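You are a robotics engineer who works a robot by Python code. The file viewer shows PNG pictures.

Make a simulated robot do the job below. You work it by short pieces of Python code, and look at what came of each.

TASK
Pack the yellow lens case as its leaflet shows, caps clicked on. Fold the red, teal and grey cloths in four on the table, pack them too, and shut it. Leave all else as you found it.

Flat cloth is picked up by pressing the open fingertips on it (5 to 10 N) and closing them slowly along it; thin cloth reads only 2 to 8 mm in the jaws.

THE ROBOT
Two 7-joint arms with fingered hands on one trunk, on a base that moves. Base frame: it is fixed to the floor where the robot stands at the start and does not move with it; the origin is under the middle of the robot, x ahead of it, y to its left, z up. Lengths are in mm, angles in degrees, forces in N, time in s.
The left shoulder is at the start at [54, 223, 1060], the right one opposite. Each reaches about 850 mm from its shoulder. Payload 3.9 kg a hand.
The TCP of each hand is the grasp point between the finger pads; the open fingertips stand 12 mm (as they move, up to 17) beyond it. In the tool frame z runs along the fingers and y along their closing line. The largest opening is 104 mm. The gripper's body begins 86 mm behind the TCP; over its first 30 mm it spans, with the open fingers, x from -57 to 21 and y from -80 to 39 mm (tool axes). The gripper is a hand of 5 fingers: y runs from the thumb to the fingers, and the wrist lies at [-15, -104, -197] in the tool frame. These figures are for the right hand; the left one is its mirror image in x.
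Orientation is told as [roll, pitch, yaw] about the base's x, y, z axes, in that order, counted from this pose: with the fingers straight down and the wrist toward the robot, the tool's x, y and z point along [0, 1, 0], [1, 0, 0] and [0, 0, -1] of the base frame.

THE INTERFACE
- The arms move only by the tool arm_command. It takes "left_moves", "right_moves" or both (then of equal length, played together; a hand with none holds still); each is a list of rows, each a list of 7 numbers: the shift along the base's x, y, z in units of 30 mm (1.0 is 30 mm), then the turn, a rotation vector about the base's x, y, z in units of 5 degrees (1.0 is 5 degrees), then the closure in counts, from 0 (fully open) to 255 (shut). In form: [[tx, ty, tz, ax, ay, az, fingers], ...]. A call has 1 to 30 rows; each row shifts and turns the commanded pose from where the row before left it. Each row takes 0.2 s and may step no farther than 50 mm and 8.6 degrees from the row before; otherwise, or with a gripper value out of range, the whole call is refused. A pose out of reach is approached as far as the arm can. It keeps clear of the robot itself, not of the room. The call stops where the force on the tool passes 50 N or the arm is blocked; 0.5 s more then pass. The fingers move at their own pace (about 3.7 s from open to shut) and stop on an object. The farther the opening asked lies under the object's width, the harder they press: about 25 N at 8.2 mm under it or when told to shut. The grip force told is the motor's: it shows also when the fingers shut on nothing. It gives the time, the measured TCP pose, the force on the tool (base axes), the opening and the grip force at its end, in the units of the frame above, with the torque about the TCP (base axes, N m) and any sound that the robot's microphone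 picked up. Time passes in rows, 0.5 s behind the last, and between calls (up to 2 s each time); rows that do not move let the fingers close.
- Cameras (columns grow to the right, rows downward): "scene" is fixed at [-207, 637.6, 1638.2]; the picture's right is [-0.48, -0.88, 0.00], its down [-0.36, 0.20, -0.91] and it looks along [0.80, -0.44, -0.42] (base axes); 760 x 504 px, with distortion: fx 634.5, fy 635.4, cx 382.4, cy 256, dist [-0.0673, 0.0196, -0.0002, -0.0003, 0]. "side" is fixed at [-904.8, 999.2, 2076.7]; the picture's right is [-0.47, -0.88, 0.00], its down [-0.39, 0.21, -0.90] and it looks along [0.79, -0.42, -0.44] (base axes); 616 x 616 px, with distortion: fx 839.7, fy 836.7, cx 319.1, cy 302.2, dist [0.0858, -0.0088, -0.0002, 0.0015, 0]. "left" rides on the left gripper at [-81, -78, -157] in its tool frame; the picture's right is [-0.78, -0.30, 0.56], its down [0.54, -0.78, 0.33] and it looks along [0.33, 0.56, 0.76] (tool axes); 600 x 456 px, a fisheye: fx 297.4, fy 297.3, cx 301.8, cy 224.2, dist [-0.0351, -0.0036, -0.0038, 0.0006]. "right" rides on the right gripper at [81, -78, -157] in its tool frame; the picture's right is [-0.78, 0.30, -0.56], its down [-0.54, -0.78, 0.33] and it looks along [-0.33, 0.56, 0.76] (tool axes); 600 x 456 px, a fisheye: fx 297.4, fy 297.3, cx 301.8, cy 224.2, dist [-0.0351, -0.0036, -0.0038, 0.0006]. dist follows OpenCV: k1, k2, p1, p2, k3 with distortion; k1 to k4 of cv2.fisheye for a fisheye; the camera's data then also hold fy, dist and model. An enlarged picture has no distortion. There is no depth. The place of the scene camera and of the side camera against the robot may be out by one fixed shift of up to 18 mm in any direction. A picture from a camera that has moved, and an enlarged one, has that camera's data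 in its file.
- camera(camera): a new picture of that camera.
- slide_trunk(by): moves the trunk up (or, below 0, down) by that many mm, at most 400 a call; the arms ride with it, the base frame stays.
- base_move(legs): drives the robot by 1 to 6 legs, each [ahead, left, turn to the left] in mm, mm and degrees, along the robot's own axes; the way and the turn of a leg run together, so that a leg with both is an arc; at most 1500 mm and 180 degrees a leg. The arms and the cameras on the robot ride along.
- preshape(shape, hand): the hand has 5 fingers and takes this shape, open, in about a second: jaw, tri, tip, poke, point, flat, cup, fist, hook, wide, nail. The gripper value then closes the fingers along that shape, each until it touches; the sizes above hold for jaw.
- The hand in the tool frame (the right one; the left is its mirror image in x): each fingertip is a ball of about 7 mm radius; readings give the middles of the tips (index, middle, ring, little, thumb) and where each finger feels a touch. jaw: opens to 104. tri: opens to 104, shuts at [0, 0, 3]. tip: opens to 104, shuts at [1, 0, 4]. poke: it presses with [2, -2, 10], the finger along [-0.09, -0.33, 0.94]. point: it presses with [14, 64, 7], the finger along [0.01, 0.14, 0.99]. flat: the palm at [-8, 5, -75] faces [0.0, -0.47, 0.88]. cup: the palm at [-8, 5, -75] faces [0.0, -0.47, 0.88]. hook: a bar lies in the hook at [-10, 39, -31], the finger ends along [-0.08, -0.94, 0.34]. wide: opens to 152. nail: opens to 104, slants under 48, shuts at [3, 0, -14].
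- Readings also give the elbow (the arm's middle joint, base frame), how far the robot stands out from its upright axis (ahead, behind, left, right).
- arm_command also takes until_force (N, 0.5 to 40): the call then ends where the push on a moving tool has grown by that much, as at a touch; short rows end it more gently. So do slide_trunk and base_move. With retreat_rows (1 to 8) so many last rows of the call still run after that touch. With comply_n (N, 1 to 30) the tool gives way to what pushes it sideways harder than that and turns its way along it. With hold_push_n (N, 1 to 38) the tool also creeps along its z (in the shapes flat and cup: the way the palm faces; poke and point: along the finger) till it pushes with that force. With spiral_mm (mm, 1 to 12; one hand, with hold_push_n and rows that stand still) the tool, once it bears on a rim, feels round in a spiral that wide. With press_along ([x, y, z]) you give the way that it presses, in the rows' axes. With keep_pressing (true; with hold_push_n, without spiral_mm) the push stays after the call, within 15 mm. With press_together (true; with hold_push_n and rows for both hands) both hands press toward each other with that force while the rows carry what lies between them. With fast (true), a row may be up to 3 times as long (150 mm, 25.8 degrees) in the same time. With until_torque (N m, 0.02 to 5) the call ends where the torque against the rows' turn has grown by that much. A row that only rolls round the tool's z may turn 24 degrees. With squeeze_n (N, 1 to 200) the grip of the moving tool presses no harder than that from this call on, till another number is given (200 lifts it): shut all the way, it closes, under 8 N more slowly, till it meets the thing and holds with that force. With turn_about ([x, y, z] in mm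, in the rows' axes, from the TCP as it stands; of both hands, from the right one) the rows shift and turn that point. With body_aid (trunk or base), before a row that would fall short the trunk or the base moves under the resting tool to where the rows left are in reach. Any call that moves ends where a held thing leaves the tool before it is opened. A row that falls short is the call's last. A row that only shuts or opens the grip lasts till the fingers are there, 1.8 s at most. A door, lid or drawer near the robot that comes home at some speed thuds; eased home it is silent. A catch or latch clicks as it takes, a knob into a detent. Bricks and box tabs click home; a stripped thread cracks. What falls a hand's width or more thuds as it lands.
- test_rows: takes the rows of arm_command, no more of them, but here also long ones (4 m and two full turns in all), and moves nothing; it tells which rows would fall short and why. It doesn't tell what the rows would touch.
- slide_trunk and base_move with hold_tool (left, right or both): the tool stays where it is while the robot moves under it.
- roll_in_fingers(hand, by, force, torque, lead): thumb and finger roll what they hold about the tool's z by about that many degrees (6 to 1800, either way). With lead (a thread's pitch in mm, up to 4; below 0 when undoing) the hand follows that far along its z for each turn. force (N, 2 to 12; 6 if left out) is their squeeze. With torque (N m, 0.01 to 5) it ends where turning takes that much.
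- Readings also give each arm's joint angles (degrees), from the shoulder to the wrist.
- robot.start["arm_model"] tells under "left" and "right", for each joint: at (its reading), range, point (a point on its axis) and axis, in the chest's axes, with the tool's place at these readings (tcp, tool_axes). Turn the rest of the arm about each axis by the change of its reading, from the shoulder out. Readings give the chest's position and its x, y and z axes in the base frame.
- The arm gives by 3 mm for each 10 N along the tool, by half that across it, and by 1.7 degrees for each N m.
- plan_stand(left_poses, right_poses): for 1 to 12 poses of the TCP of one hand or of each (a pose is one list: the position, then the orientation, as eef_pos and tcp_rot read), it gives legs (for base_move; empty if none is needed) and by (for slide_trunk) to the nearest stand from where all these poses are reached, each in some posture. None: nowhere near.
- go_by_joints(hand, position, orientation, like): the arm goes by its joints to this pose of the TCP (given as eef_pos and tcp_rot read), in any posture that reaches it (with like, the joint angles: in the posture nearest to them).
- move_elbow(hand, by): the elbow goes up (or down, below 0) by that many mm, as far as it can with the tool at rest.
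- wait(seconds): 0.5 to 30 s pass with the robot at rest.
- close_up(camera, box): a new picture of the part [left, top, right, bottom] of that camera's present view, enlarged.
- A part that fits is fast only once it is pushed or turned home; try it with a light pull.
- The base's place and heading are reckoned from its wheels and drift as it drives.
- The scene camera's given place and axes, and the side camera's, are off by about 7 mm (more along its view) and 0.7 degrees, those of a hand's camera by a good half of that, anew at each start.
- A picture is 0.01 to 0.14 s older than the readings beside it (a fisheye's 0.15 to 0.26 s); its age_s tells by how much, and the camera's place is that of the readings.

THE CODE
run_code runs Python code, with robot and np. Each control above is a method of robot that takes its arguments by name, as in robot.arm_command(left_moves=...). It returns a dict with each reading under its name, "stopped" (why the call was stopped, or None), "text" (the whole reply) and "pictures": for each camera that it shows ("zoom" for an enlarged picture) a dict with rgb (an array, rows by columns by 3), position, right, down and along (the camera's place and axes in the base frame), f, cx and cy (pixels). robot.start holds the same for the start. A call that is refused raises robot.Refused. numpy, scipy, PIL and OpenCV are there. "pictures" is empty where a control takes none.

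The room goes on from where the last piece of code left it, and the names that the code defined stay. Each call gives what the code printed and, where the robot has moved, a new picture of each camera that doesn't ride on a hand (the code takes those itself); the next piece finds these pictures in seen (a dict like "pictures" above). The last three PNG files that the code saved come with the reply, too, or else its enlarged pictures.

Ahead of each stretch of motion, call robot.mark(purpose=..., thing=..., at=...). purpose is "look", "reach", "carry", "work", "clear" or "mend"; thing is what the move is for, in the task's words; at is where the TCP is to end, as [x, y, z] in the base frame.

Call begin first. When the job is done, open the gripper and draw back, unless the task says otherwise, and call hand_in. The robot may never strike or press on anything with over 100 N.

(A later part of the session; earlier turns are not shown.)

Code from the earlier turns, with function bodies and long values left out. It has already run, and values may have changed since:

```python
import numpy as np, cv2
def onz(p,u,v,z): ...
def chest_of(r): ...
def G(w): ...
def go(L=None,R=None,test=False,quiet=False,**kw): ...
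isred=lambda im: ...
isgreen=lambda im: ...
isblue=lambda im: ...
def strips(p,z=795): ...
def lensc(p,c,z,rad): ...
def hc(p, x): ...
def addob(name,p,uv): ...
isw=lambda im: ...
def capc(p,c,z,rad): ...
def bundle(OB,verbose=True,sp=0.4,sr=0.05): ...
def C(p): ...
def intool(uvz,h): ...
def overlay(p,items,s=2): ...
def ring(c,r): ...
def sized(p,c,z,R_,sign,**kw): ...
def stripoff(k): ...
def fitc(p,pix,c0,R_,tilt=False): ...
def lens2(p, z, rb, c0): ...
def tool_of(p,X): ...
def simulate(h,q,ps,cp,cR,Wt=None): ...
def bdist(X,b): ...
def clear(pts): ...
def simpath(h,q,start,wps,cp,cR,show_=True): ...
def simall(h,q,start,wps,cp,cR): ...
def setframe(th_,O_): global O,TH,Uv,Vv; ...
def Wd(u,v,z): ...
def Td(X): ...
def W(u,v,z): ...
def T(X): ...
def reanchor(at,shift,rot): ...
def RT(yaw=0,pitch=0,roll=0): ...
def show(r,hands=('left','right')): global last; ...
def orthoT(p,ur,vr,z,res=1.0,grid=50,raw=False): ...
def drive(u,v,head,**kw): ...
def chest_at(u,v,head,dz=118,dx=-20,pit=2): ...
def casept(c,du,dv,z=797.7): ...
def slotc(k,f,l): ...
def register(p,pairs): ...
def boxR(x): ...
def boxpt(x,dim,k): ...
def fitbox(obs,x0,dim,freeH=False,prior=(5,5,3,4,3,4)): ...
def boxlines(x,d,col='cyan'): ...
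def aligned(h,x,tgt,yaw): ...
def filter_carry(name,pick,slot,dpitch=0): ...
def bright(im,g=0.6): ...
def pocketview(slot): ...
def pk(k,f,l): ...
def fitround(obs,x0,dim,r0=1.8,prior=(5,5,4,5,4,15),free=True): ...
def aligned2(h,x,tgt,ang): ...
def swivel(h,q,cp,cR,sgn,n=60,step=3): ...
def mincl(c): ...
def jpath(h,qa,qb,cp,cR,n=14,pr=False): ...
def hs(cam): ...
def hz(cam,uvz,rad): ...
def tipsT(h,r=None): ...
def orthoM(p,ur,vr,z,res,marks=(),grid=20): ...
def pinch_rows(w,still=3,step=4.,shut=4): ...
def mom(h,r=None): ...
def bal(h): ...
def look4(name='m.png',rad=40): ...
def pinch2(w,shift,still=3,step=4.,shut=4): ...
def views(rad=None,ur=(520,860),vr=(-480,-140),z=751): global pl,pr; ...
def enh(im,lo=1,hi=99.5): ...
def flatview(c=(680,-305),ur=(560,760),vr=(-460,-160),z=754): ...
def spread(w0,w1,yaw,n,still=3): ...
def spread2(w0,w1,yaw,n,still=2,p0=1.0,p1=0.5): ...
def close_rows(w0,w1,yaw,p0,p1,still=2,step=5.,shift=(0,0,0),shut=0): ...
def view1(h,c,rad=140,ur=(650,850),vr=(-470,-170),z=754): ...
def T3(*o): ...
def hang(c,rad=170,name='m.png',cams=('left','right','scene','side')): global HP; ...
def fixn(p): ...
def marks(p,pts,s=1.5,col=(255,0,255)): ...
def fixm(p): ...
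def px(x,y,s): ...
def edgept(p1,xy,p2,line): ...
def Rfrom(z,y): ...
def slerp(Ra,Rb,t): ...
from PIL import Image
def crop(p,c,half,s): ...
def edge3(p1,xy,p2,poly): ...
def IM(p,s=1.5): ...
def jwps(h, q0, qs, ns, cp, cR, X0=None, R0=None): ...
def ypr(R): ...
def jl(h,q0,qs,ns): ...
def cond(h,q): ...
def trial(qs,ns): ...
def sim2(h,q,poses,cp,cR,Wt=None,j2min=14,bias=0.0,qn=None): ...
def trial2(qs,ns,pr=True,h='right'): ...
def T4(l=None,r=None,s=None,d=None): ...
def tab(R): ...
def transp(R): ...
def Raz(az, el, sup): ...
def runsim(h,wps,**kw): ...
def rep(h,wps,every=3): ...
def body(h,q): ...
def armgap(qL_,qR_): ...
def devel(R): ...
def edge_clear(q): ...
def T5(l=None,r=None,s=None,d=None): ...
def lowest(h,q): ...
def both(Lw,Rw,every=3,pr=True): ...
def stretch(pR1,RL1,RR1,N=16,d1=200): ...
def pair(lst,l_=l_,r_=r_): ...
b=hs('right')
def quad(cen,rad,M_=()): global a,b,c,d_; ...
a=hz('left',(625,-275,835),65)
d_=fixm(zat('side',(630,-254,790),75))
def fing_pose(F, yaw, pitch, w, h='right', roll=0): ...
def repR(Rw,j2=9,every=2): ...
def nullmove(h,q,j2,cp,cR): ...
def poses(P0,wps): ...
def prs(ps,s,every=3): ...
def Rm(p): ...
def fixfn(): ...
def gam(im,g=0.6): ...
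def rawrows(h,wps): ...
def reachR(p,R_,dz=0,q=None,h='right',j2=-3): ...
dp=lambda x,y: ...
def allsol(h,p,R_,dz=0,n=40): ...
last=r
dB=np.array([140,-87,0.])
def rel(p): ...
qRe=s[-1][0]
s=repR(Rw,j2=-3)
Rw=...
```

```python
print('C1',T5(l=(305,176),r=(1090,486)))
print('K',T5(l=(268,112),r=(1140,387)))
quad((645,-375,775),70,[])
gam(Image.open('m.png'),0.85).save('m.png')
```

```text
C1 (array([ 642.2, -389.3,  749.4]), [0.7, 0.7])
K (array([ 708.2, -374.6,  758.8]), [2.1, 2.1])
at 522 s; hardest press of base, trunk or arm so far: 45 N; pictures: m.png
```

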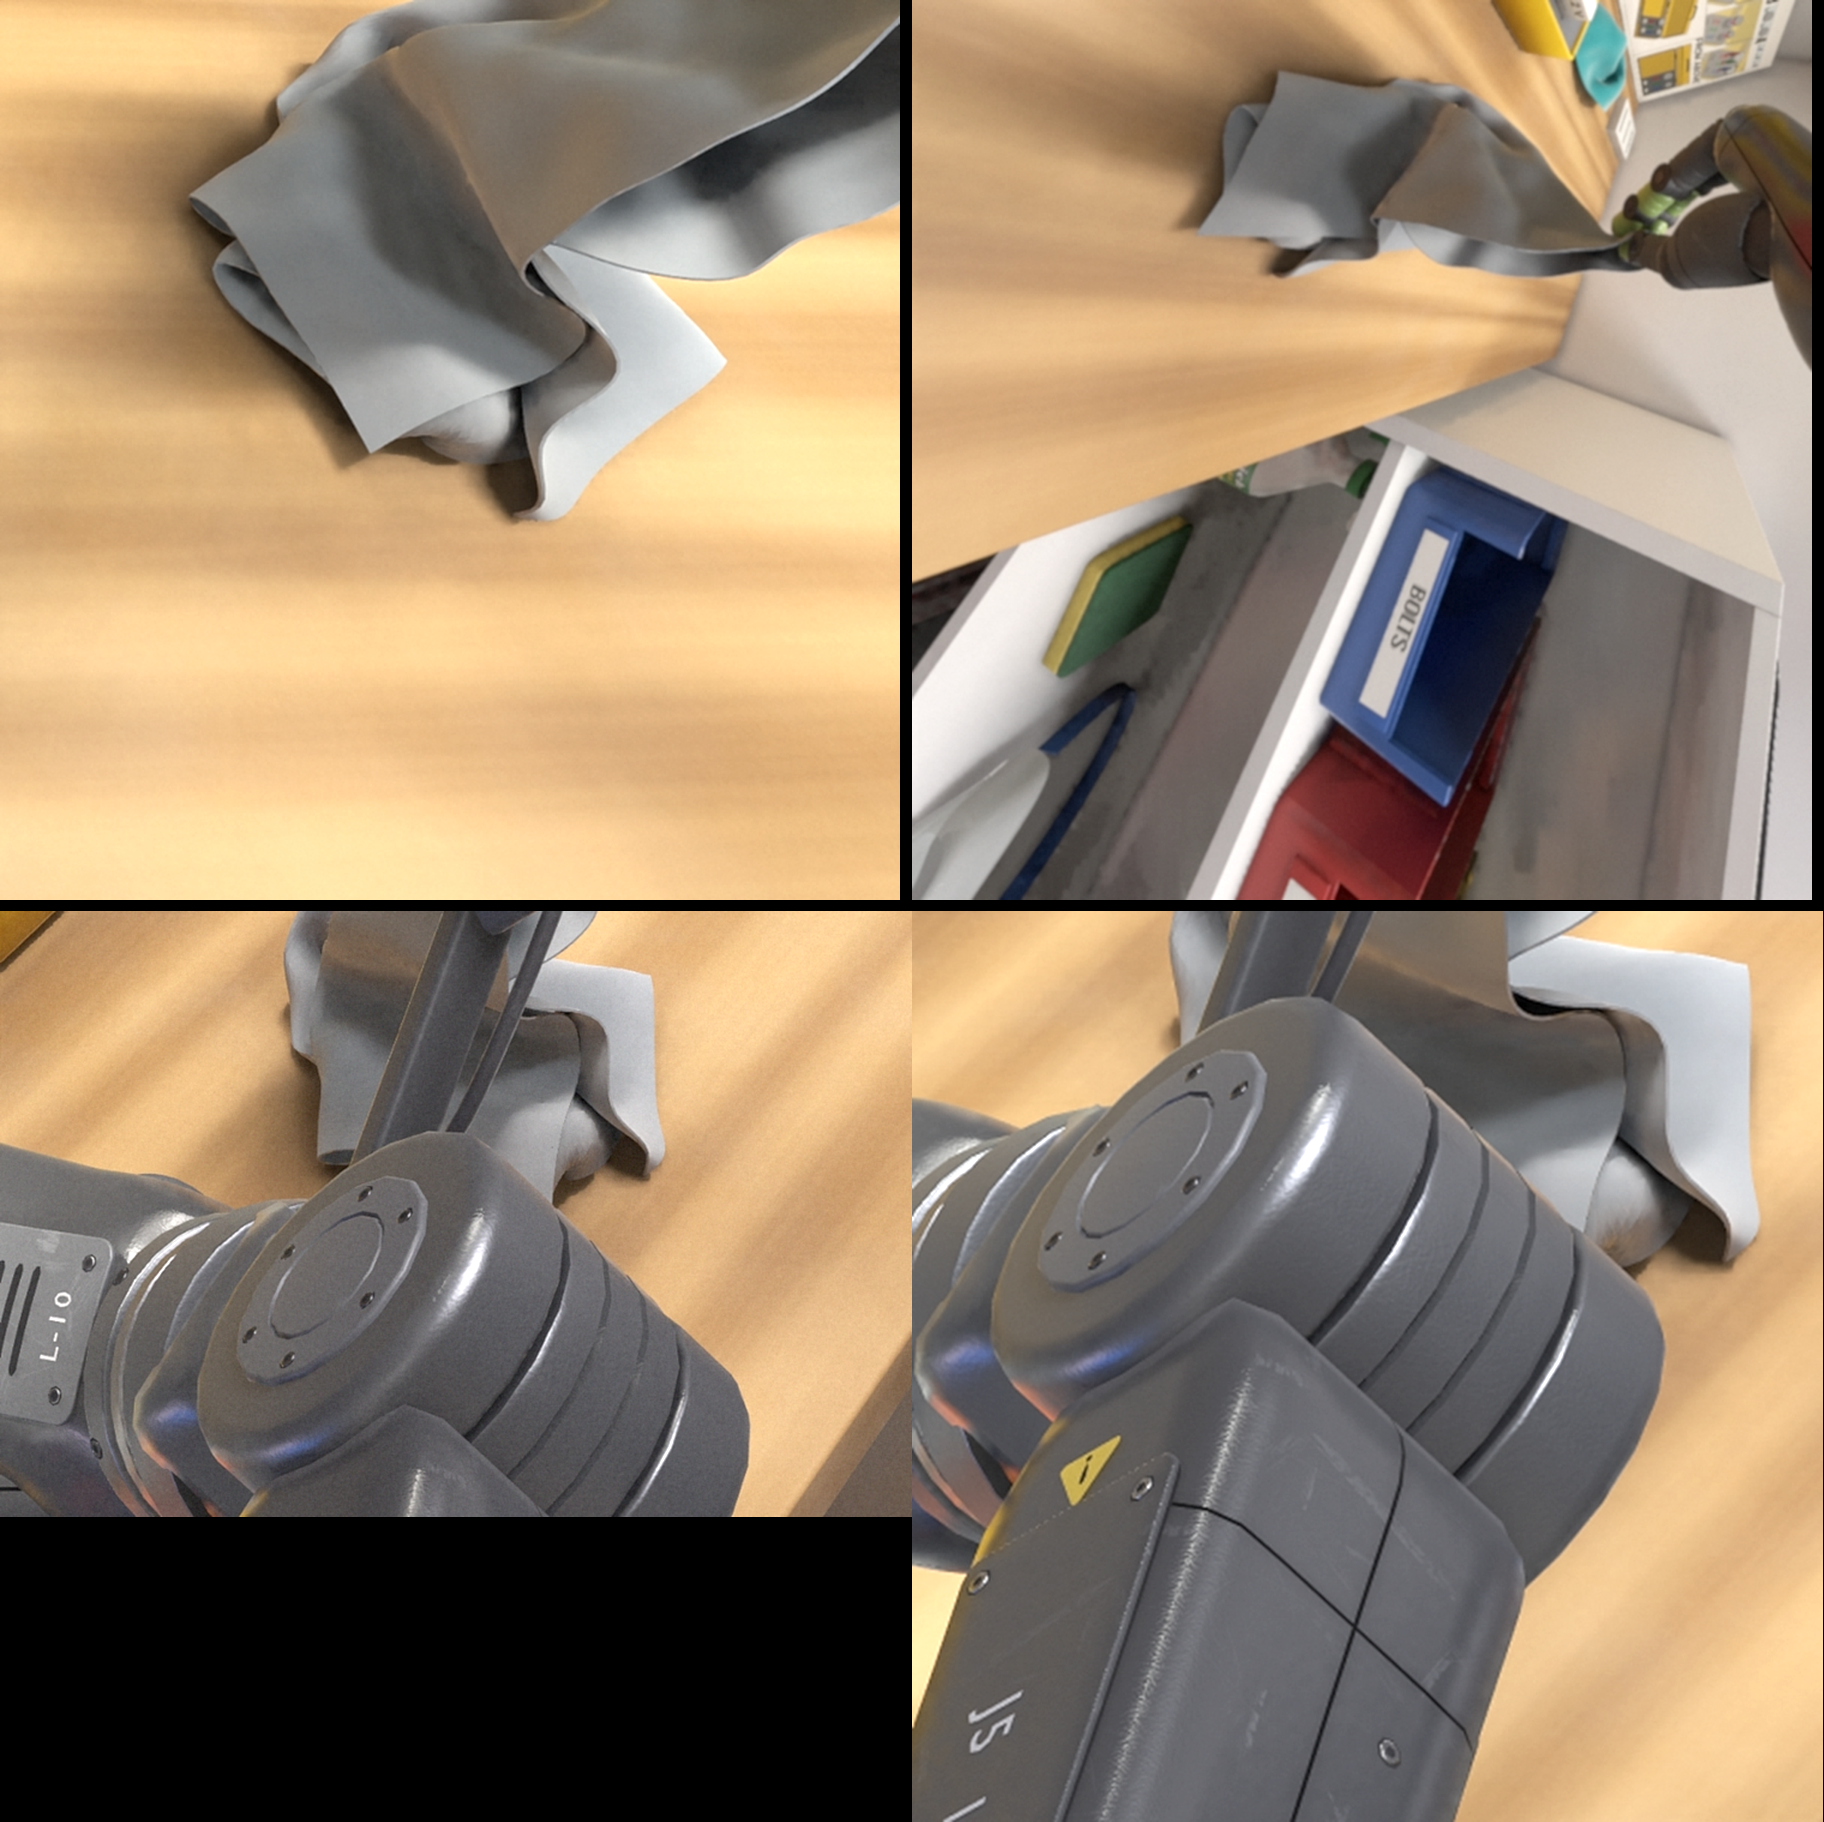

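```python
print('C1',T5(l=(370,452),r=(1198,234)))
print('K',T5(l=(190,196),r=(1279,72),s=(320,1155)))
print('X',T5(l=(727,361),s=(652,975),d=(1748,965)))
print('lobe',T5(l=(520,518),r=(1280,277),s=(645,1175),d=(1725,1260)))
print('kink',T5(l=(525,268),r=(1373,218),d=(1510,1000)))
rp=lambda x,y:px(x-912,y,1.5)
polyb=[rp(*p) for p in [(1198,234),(1222,200),(1245,150),(1272,105),(1279,72)]]
for xy in [(350,418),(318,360),(280,305),(240,245)]: print('bottom',edge3(a,px(*xy,1.5),b,polyb))
polyu=[rp(*p) for p in [(1198,234),(1240,236),(1280,237),(1320,238),(1360,238)]]
for xy in [(400,435),(440,413),(490,393),(545,372),(583,335)]: print('up',edge3(a,px(*xy,1.5),b,polyu))
print('table check',T(onz(a,*px(727,361,1.5),751)))
orthoM(a,(580,760),(-500,-320),755,0.22).save('o.png')
```

```text
C1 (array([ 641.8, -387.1,  755.4]), [0.7, 0.7])
K (array([ 708.4, -376. ,  755.6]), [0.7, 3.2, 3.9])
X (array([ 666.9, -513.7,  750.8]), [1.5, 1.2, 0.7])
lobe (array([ 628.3, -430. ,  745.8]), [1.9, 0.7, 0.8, 0.5])
kink (array([ 666.2, -411.2,  799.7]), [0.7, 1.2, 1.7])
bottom (array([ 648.4, -384.4,  758.5]), 0.0)
bottom (array([ 661.5, -381.5,  761.3]), 0.0)
bottom (array([ 675. , -378.1,  762.6]), 0.1)
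bottom (array([ 691.5, -376.5,  761.9]), 0.1)
up (array([ 644.3, -395.5,  758.5]), 0.0)
up (array([ 647.2, -403.3,  764.6]), 0.0)
up (array([ 650.7, -416.3,  768.1]), 0.0)
up (array([ 654.8, -431.9,  770.8]), 0.0)
up (array([ 655.5, -422.5,  789.5]), 3.0)
table check [ 667.  -511.2  751. ]
at 522 s; hardest press of base, trunk or arm so far: 45 N; pictures: o.png
```

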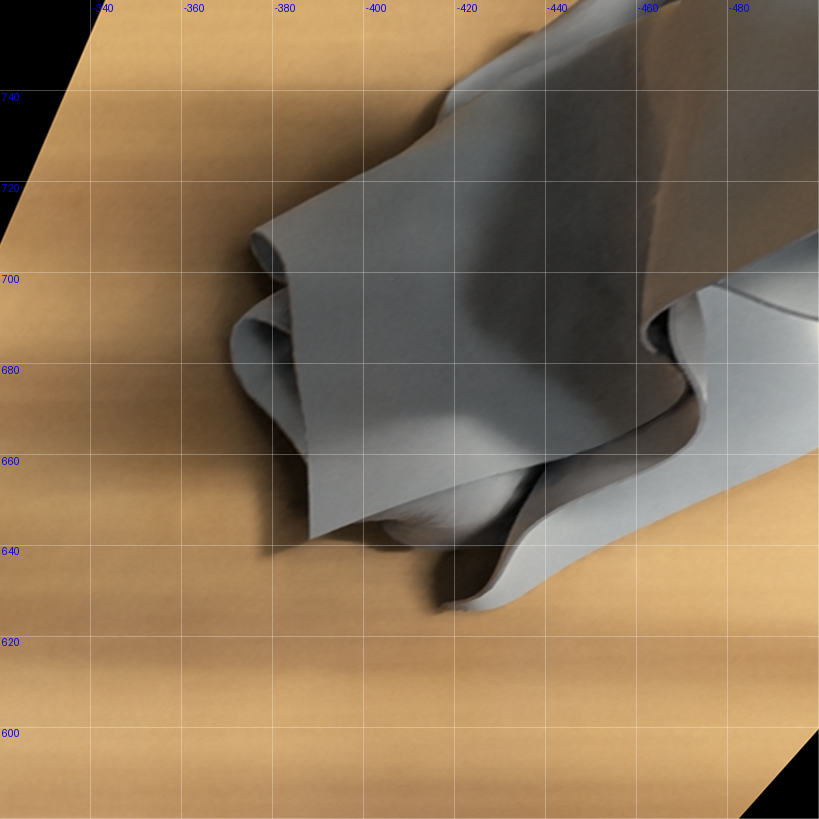

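```python
def thumb_pose(F,yaw,pitch,w,h='left',roll=0):
    R_=RT(yaw,pitch,roll); off=np.array([0,-(w/2+7),3.])
    return tuple(np.array(F,float)-Td(R_@off)),R_
print(last['left_fingertips'])
pt_,Rt_=thumb_pose((645,-389,778),-35,-27,30)
Lw=[dict(p=(575,-170,890),R=RT(-5,-20,-25),n=5),dict(p=(590,-290,815),R=RT(-28,-30,-5),n=5),dict(p=pt_,R=Rt_,n=5)]
sl,sr=both(Lw,[dict(n=1)],1)
print([lowest('left',y[0]) for y in sl])
```

```text
[[-9.1, 21.4, 4.6], [9.7, 22.4, 4.0], [25.1, -6.5, -55.2], [36.7, -7.9, -61.6], [-0.5, -22.4, 3.2]]
0 L [597 -84 943] [ 37  55 -52 129  13 -62 108] R [ 697 -464  905] [ 66   3 -62  49  -7 -86  22] elbR [ 349 -407 1046] d 394 159 shelf 168 err 0.00 0.00
1 L [ 592 -106  930] [ 38  51 -55 128   9 -64 104] R [ 697 -464  905] [ 66   3 -62  49  -7 -86  22] elbR [ 349 -407 1046] d 374 142 shelf 168 err 0.00 0.00
2 L [ 586 -127  916] [ 39  47 -59 126   5 -66 100] R [ 697 -464  905] [ 66   3 -62  49  -7 -86  22] elbR [ 349 -407 1046] d 355 125 shelf 168 err 0.00 0.00
3 L [ 581 -149  903] [ 40  43 -62 124   1 -67  96] R [ 697 -464  905] [ 66   3 -62  49  -7 -86  22] elbR [ 349 -407 1046] d 336 110 shelf 168 err 0.00 0.00
4 L [ 575 -170  890] [ 41  39 -66 122  -2 -68  92] R [ 697 -464  905] [ 66   3 -62  49  -7 -86  22] elbR [ 349 -407 1046] d 319 99 shelf 168 err 0.00 0.00
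5 L [ 578 -194  875] [ 42  35 -69 117  -6 -67  89] R [ 697 -464  905] [ 66   3 -62  49  -7 -86  22] elbR [ 349 -407 1046] d 297 85 shelf 168 err 0.00 0.00
6 L [ 581 -218  860] [ 43  31 -72 112  -9 -65  87] R [ 697 -464  905] [ 66   3 -62  49  -7 -86  22] elbR [ 349 -407 1046] d 276 77 shelf 168 err 0.00 0.00
7 L [ 584 -242  845] [ 44  27 -74 107 -12 -62  85] R [ 697 -464  905] [ 66   3 -62  49  -7 -86  22] elbR [ 349 -407 1046] d 256 72 shelf 168 err 0.00 0.00
8 L [ 587 -266  830] [ 45  23 -77 101 -15 -60  83] R [ 697 -464  905] [ 66   3 -62  49  -7 -86  22] elbR [ 349 -407 1046] d 239 62 shelf 168 err 0.00 0.00
9 L [ 590 -290  815] [ 46  19 -79  95 -17 -57  82] R [ 697 -464  905] [ 66   3 -62  49  -7 -86  22] elbR [ 349 -407 1046] d 223 57 shelf 168 err 0.00 0.00
10 L [ 604 -312  810] [ 48  15 -79  89 -16 -55  80] R [ 697 -464  905] [ 66   3 -62  49  -7 -86  22] elbR [ 349 -407 1046] d 202 43 shelf 168 err 0.00 0.00
11 L [ 618 -334  805] [ 50  11 -80  82 -14 -52  79] R [ 697 -464  905] [ 66   3 -62  49  -7 -86  22] elbR [ 349 -407 1046] d 182 35 shelf 168 err 0.00 0.00
12 L [ 632 -356  800] [ 52   7 -80  74 -12 -48  78] R [ 697 -464  905] [ 66   3 -62  49  -7 -86  22] elbR [ 349 -407 1046] d 164 34 shelf 168 err 0.00 0.00
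13 L [ 646 -378  796] [ 54   2 -80  65 -11 -44  77] R [ 697 -464  905] [ 66   3 -62  49  -7 -86  22] elbR [ 349 -407 1046] d 149 38 shelf 168 err 0.00 0.00
14 L [ 660 -399  791] [ 56  -3 -81  55  -9 -39  76] R [ 697 -464  905] [ 66   3 -62  49  -7 -86  22] elbR [ 349 -407 1046] d 136 29 shelf 168 err 0.00 0.00
[(922, 'fing', (594, -78)), (909, 'fing', (589, -99)), (896, 'fing', (583, -121)), (883, 'fing', (578, -143)), (871, 'fing', (572, -165)), (856, 'fing', (575, -189)), (841, 'fing', (577, -214)), (826, 'fing', (580, -238)), (811, 'fing', (583, -262)), (796, 'fing', (586, -286)), (791, 'fing', (600, -308)), (786, 'fing', (614, -330)), (781, 'fing', (628, -352)), (776, 'fing', (642, -374)), (772, 'fing', (656, -396))]
at 522 s; hardest press of base, trunk or arm so far: 45 N; pictures: none, as the robot has not moved
```

```python
pt_,Rt_=thumb_pose((643,-388,780),-18,-31,20)
Lw=[dict(p=(572,-170,890),R=RT(-2,-20,-25),n=5,g=G(20)),dict(p=(582,-295,815),R=RT(-15,-31,-5),n=5),dict(p=pt_,R=Rt_,n=6)]
sl,sr=both(Lw,[dict(n=1)],4)
robot.mark(purpose='mend',thing='grey cloth',at=[float(x) for x in W(*pt_)])
r=go(L=Lw)
tp=tipsT('left'); print(tp[[0,1,4]].round(1))
quad((648,-392,765),45,[tuple(tp[4]),(648.5,-392.3,758)])
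```

```text
3 L [ 578 -149  903] [ 40  41 -63 125  -1 -71  97] R [ 697 -464  905] [ 66   3 -62  49  -7 -86  22] elbR [ 349 -407 1046] d 337 112 shelf 168 err 0.00 0.00
7 L [ 578 -245  845] [ 43  22 -75 106 -17 -74  89] R [ 697 -464  905] [ 66   3 -62  49  -7 -86  22] elbR [ 349 -407 1046] d 256 62 shelf 168 err 0.00 0.00
11 L [ 606 -327  807] [ 47   5 -80  81 -23 -69  88] R [ 697 -464  905] [ 66   3 -62  49  -7 -86  22] elbR [ 349 -407 1046] d 191 54 shelf 168 err 0.00 0.00
15 L [ 655 -392  791] [ 52 -10 -80  51 -22 -57  90] R [ 697 -464  905] [ 66   3 -62  49  -7 -86  22] elbR [ 349 -407 1046] d 141 36 shelf 168 err 0.00 0.00
t 526.7 stopped: 
L UVz [ 654.  -393.   791.5] ypr [-18.2 -31.    0.1] F [ 0.   0.4 -0.5] w 21.7 gf 0.2 elb [402. -34. 986.] q [ 54.  -9. -83.  53. -20. -58.  92.]
  > hardest press of base, trunk or arm so far: 45 N
  > stops so far: 1
[[ 666.7 -406.6  796.4]
 [ 672.  -389.8  797.4]
 [ 640.7 -388.8  779.6]]
at 527 s; hardest press of base, trunk or arm so far: 45 N; pictures: scene, side, m.png
```

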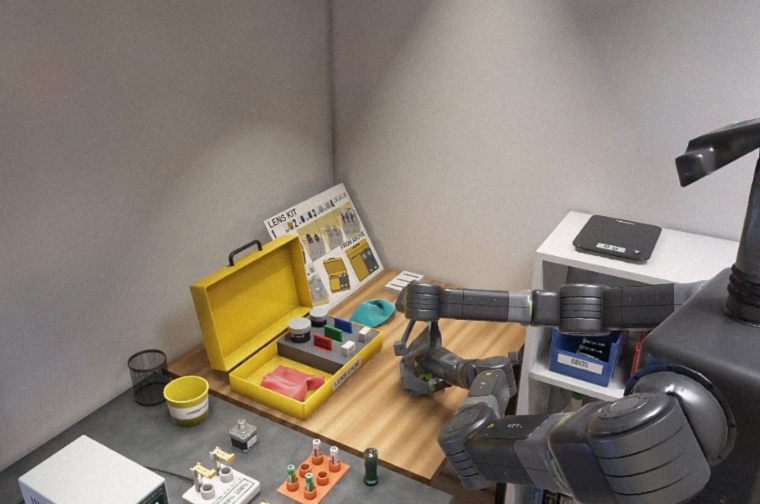

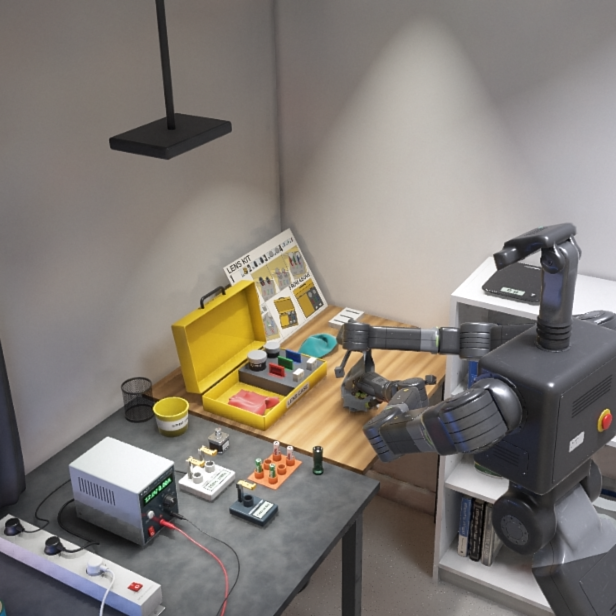

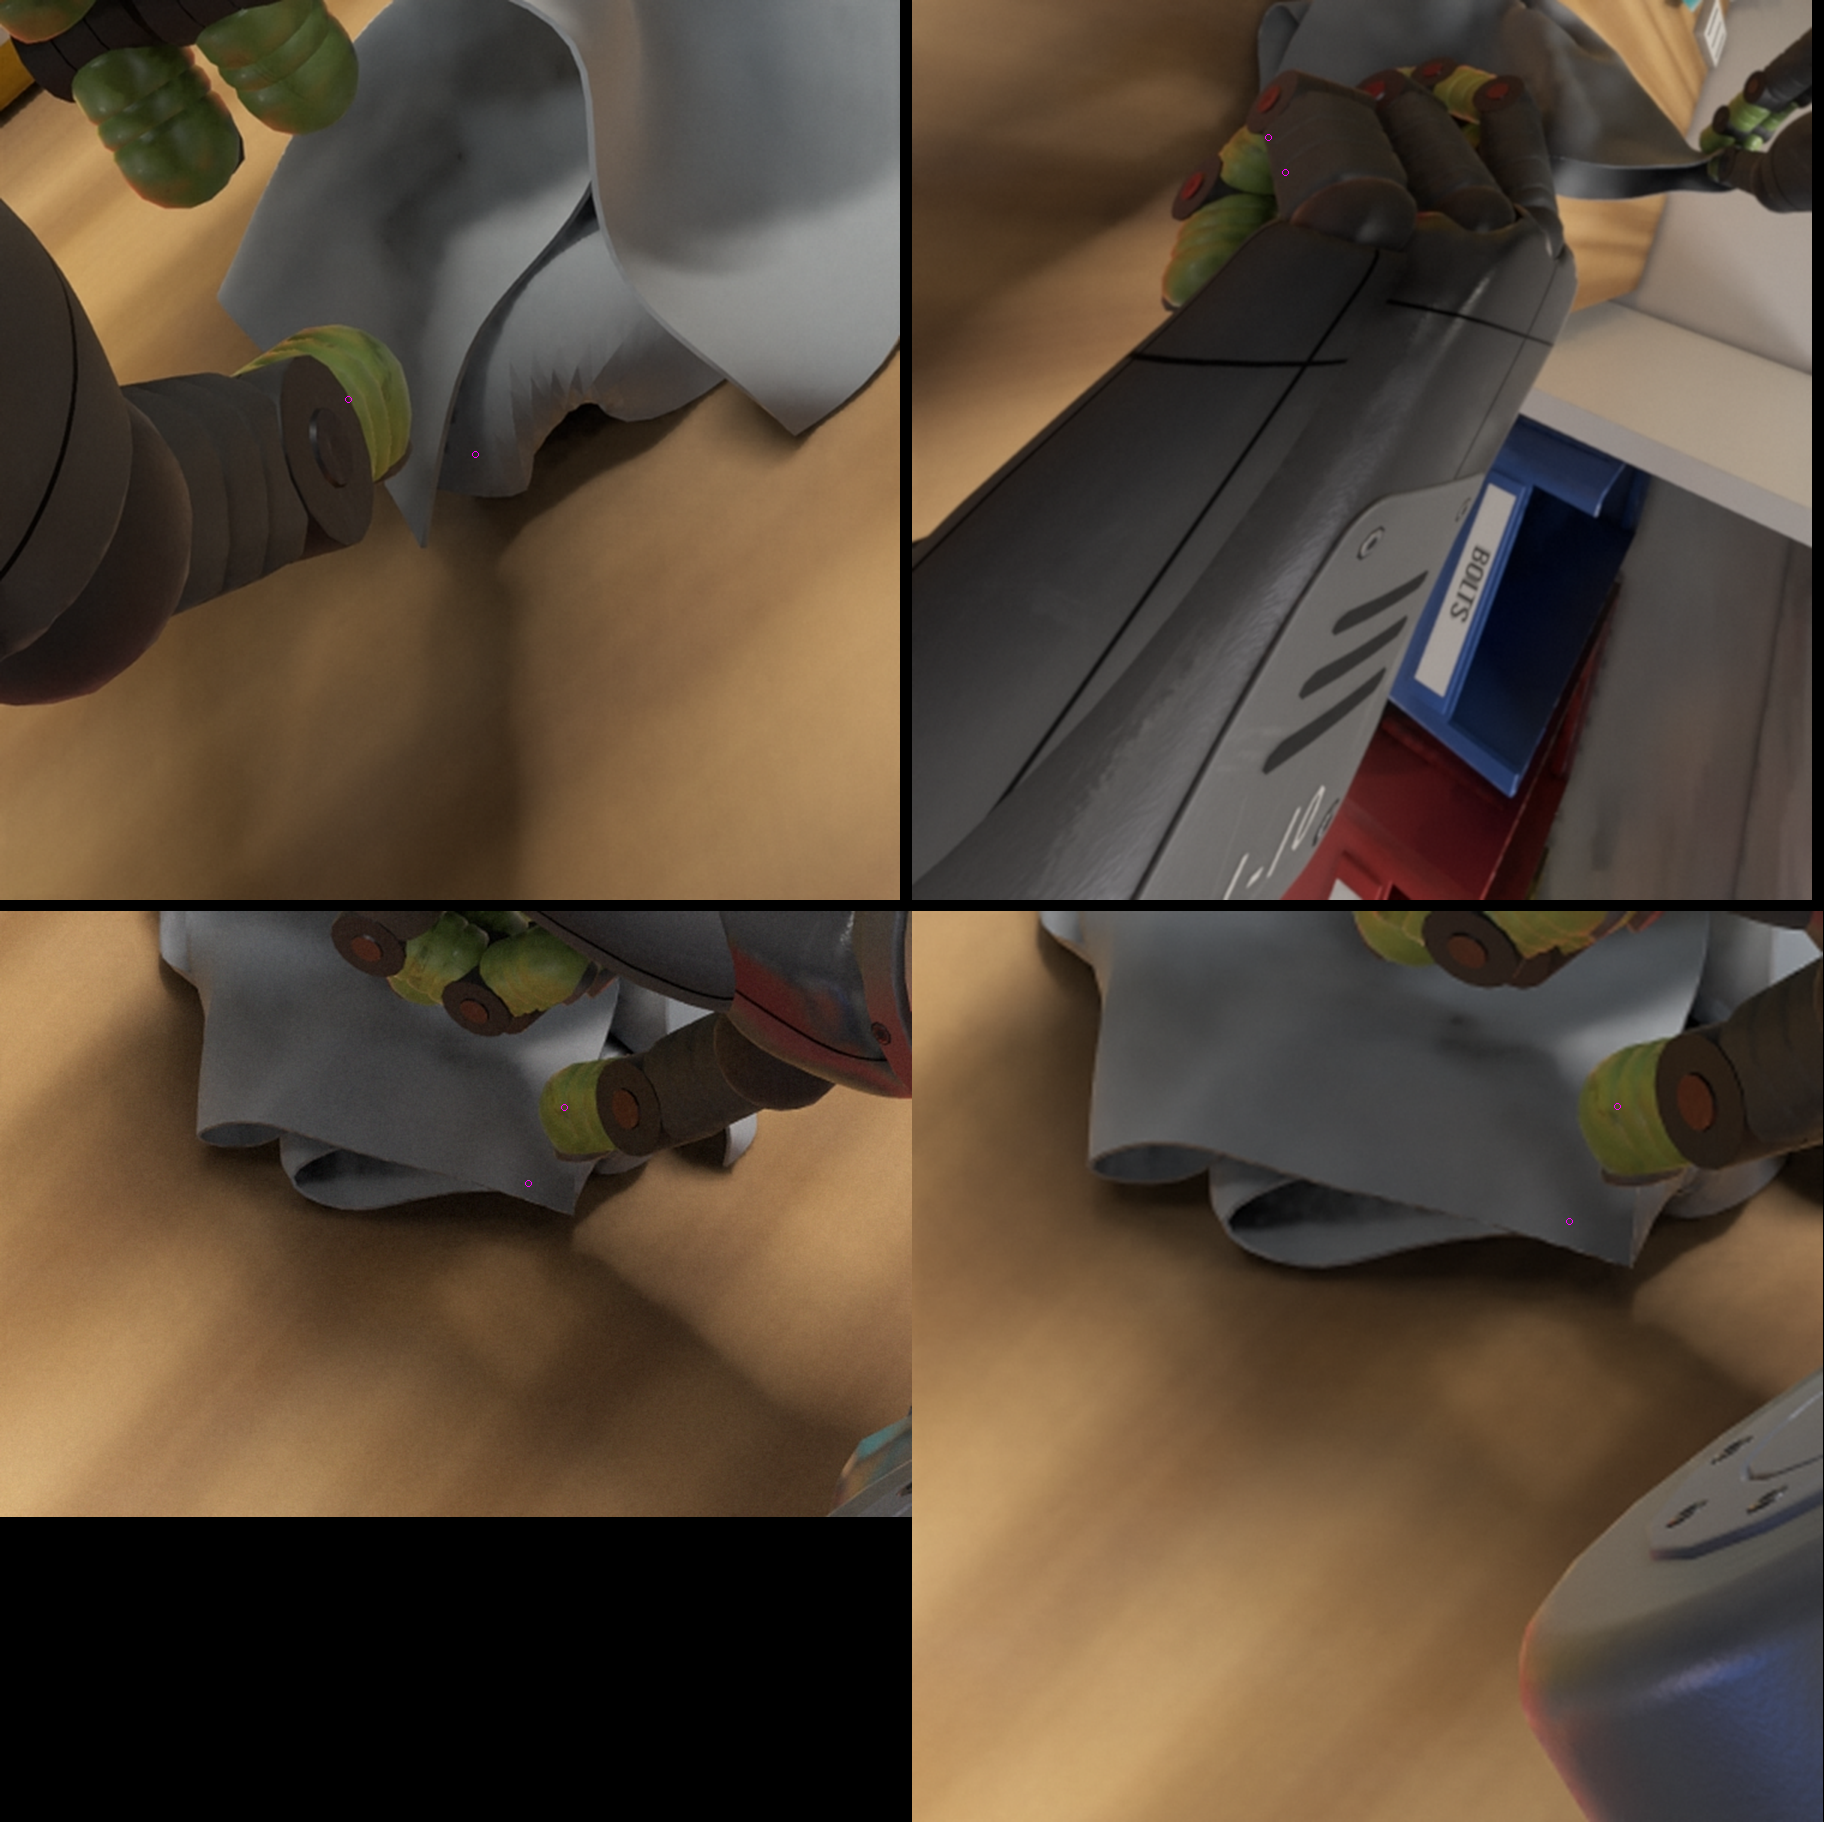

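```python
print('C1',T5(l=(423,547),s=(574,1215),d=(1632,1267)))
for xy in [(440,492),(480,496),(520,492),(620,418),(700,400)]: print('fold',T(onz(a,*px(*xy,1.5),753)).round(1))
for xy in [(1340,1266),(1450,1250),(1520,1234)]: print('lower edge',T(onz(d_,*px(xy[0]-912,xy[1]-912,1.48),752)).round(1))
dp=lambda x,y:px(x-912,y-912,1.48)
polyu=[dp(*p) for p in [(1632,1267),(1648,1230),(1668,1195),(1690,1050),(1700,1000)]]
for xy in [(435,490),(445,430),(470,355)]: print('up',edge3(a,px(*xy,1.5),d_,polyu))
polyb=[dp(*p) for p in [(1632,1267),(1520,1232),(1400,1192),(1300,1165),(1200,1143)]]
for xy in [(390,490),(250,340)]: print('bot',edge3(a,px(*xy,1.5),d_,polyb))
```

```text
C1 (array([ 635.7, -383.8,  762.2]), [1.2, 0.3, 1.0])
fold [ 653.8 -385.3  753. ]
fold [ 648.9 -389.2  753. ]
fold [ 645.2 -393.5  753. ]
fold [ 643.8 -407.2  753. ]
fold [ 638.  -415.2  753. ]
lower edge [ 672.  -377.4  752. ]
lower edge [ 662.2 -387.4  752. ]
lower edge [ 656.6 -394.8  752. ]
up (array([ 633.8, -389.9,  769.7]), 0.0)
up (array([ 635.5, -394.5,  773. ]), 0.1)
up (array([ 638.2, -401.2,  775.9]), 0.1)
bot (array([ 648.7, -382.8,  761.6]), 0.0)
bot (array([ 684.8, -375. ,  765.5]), 0.0)
at 527 s; hardest press of base, trunk or arm so far: 45 N; pictures: none, as the robot has not moved
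```

```python
pg,Rg=thumb_pose((639,-399,758.5),-16,-40,32)
def tips_at(p,R_,w,h='left'):
    sx=1 if h=='right' else -1
    return [tuple(np.array(p)+Td(R_@np.array(t))) for t in [(9.3*sx,w/2+7,4),(-9*sx,w/2+7,4),(0,-w/2-7,3)]]
M_=tips_at(pg,Rg,32); print(np.round(M_))
quad((665,-410,790),75,M_+[(666.2,-411.2,799.7)])
```

```text
[[ 671. -418.  787.]
 [ 676. -400.  787.]
 [ 639. -399.  758.]]
at 527 s; hardest press of base, trunk or arm so far: 45 N; pictures: m.png
```

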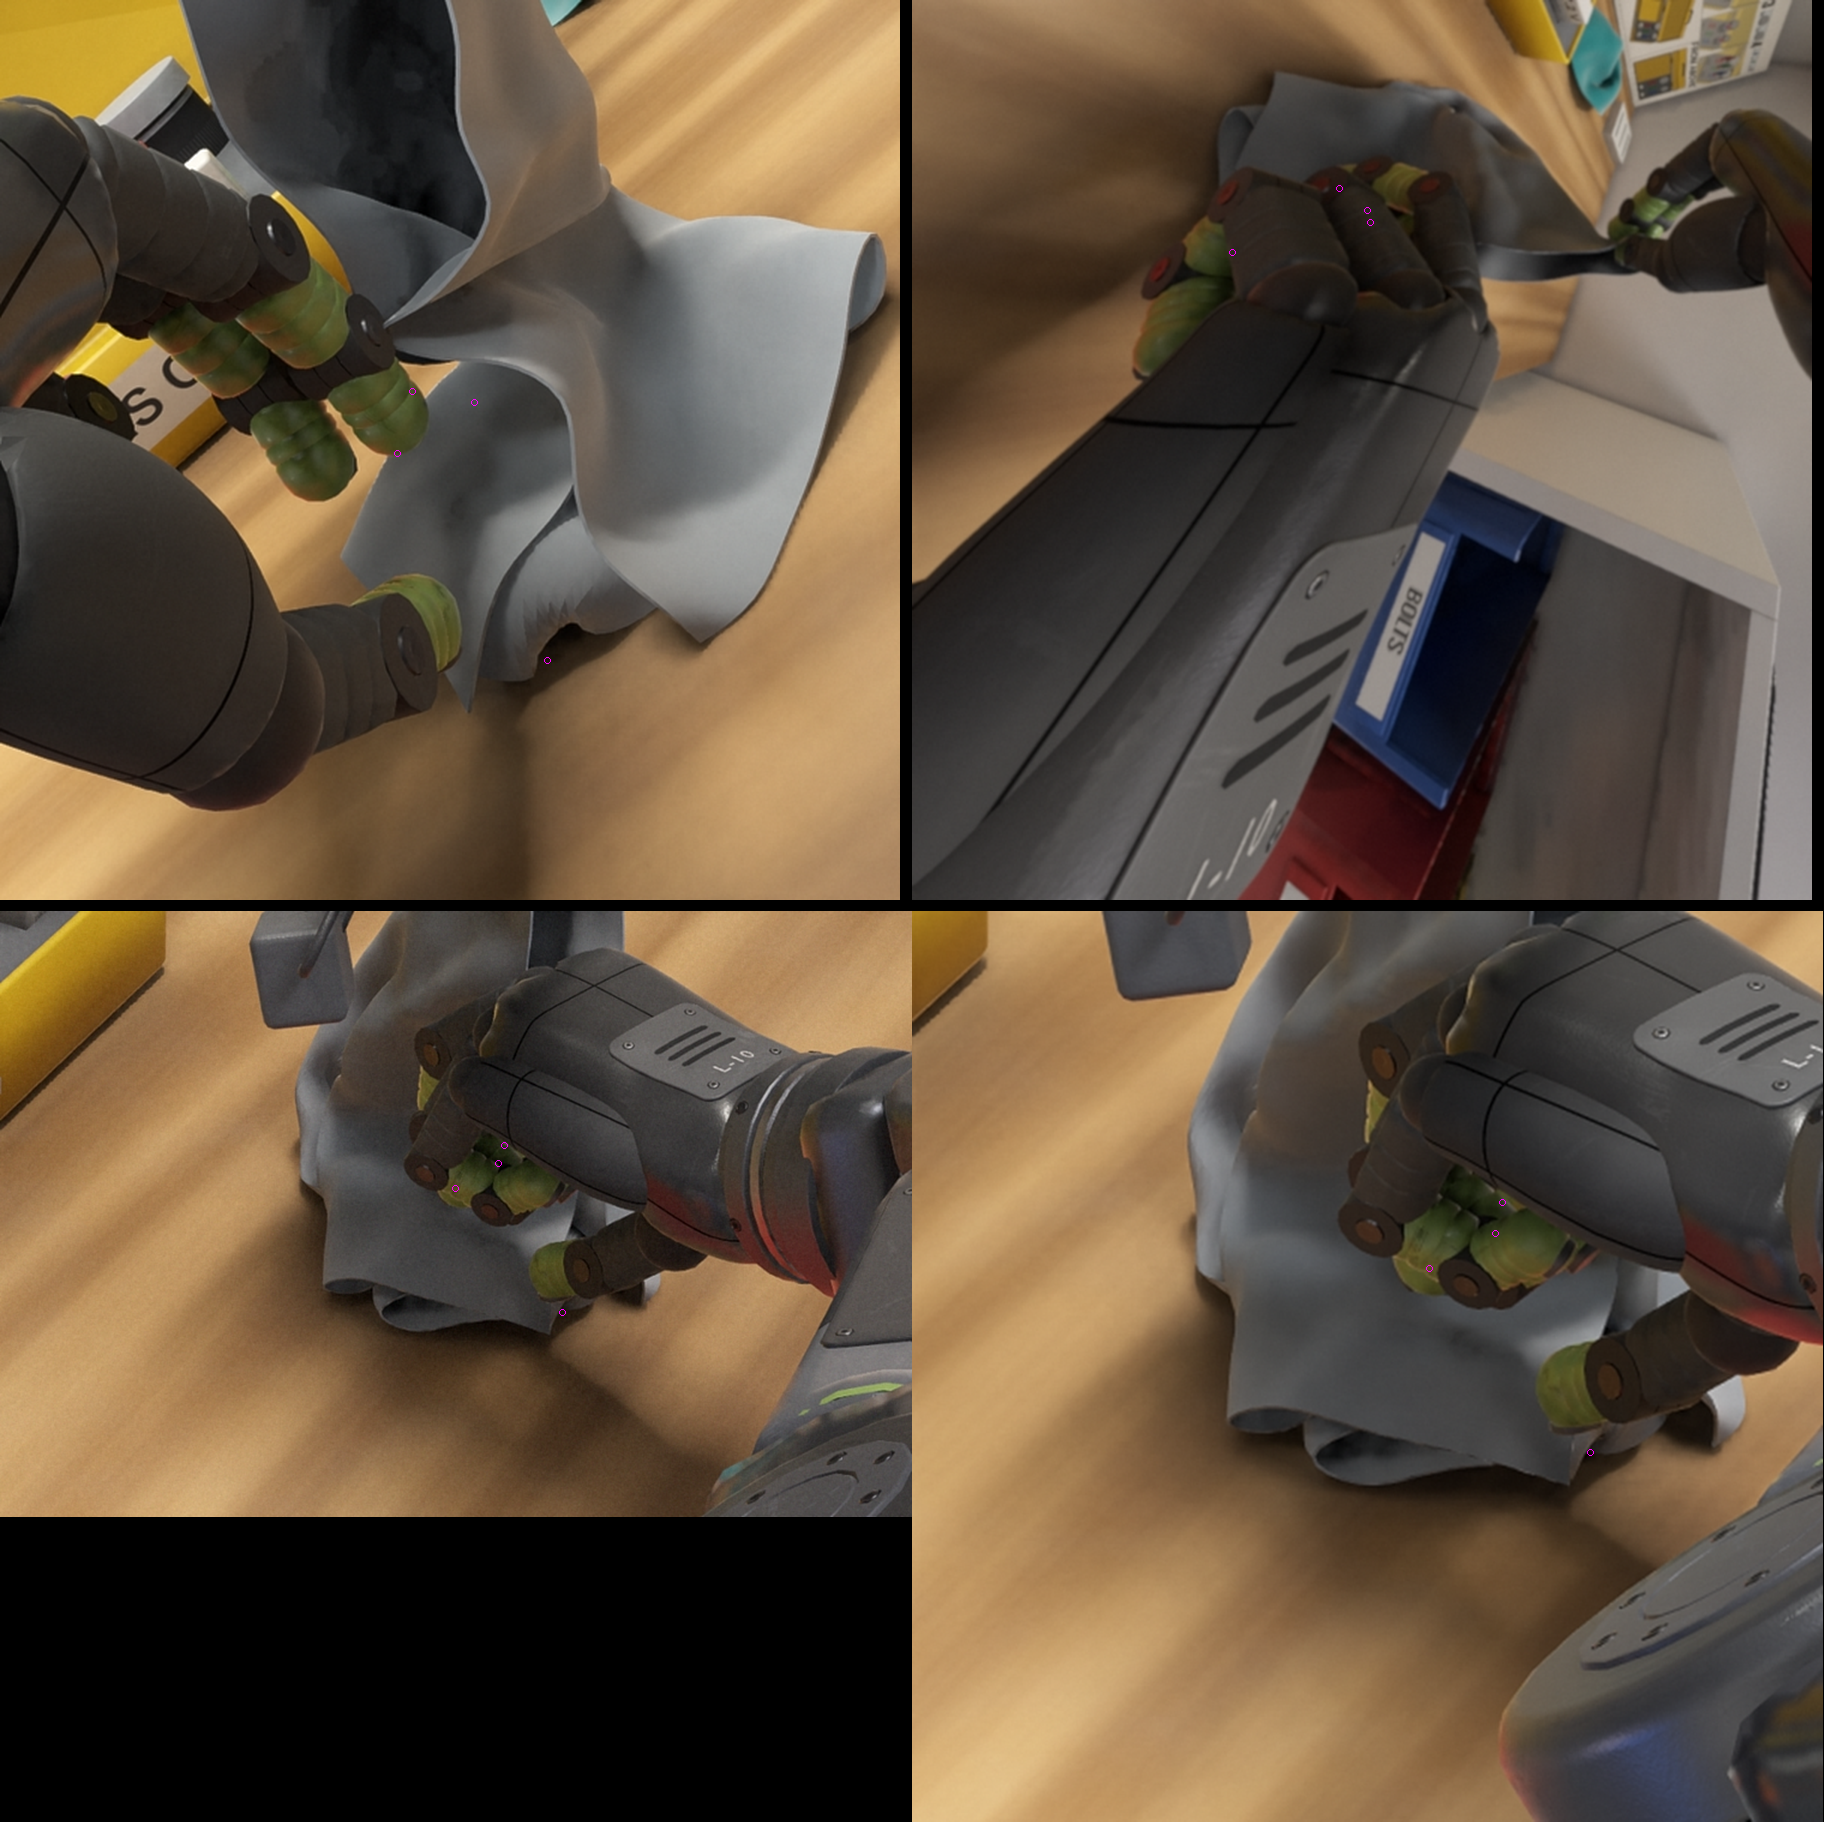

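```python
Lw=[]
for F_,pt,n in [((622,-391,777),-38,3),((619,-393,759.5),-42,3),((638,-398.5,759.5),-42,4)]:
    p_,R_=thumb_pose(F_,-17,pt,32); Lw.append(dict(p=p_,R=R_,n=n,g=G(32)))
sl,sr=both(Lw,[dict(n=1)],3)
r=go(L=Lw)
tp=tipsT('left'); print(tp[[0,1,4]].round(1))
quad((650,-398,772),48,[tuple(tp[4])])
```

```text
2 L [ 638 -396  794] [ 52 -10 -87  53 -29 -62  99] R [ 697 -464  905] [ 67   3 -64  49  -5 -86  23] elbR [ 350 -411 1048] d 144 63 shelf 164 err 0.00 0.00
5 L [ 633 -397  777] [ 50 -12 -89  47 -36 -62 107] R [ 697 -464  905] [ 67   3 -64  49  -5 -86  23] elbR [ 350 -411 1048] d 158 93 shelf 164 err 0.00 0.00
8 L [ 648 -402  777] [ 51 -14 -89  42 -36 -59 108] R [ 697 -464  905] [ 67   3 -64  49  -5 -86  23] elbR [ 350 -411 1048] d 151 87 shelf 164 err 0.00 0.00
9 L [ 652 -403  777] [ 51 -15 -89  40 -36 -58 109] R [ 697 -464  905] [ 67   3 -64  49  -5 -86  23] elbR [ 350 -411 1048] d 149 83 shelf 164 err 0.00 0.00
t 529.0 stopped: 
L UVz [ 650.3 -404.1  777.2] ypr [-17.2 -42.2  -0. ] F [ 0.   0.8 -0.3] w 32.5 gf 0.0 elb [375. -59. 975.] q [ 51. -15. -88.  41. -37. -58. 108.]
  > hardest press of base, trunk or arm so far: 45 N
  > stops so far: 1
[[ 666.6 -419.4  789.5]
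 [ 671.4 -401.4  790. ]
 [ 634.6 -399.8  758.4]]
at 529 s; hardest press of base, trunk or arm so far: 45 N; pictures: scene, side, m.png
```

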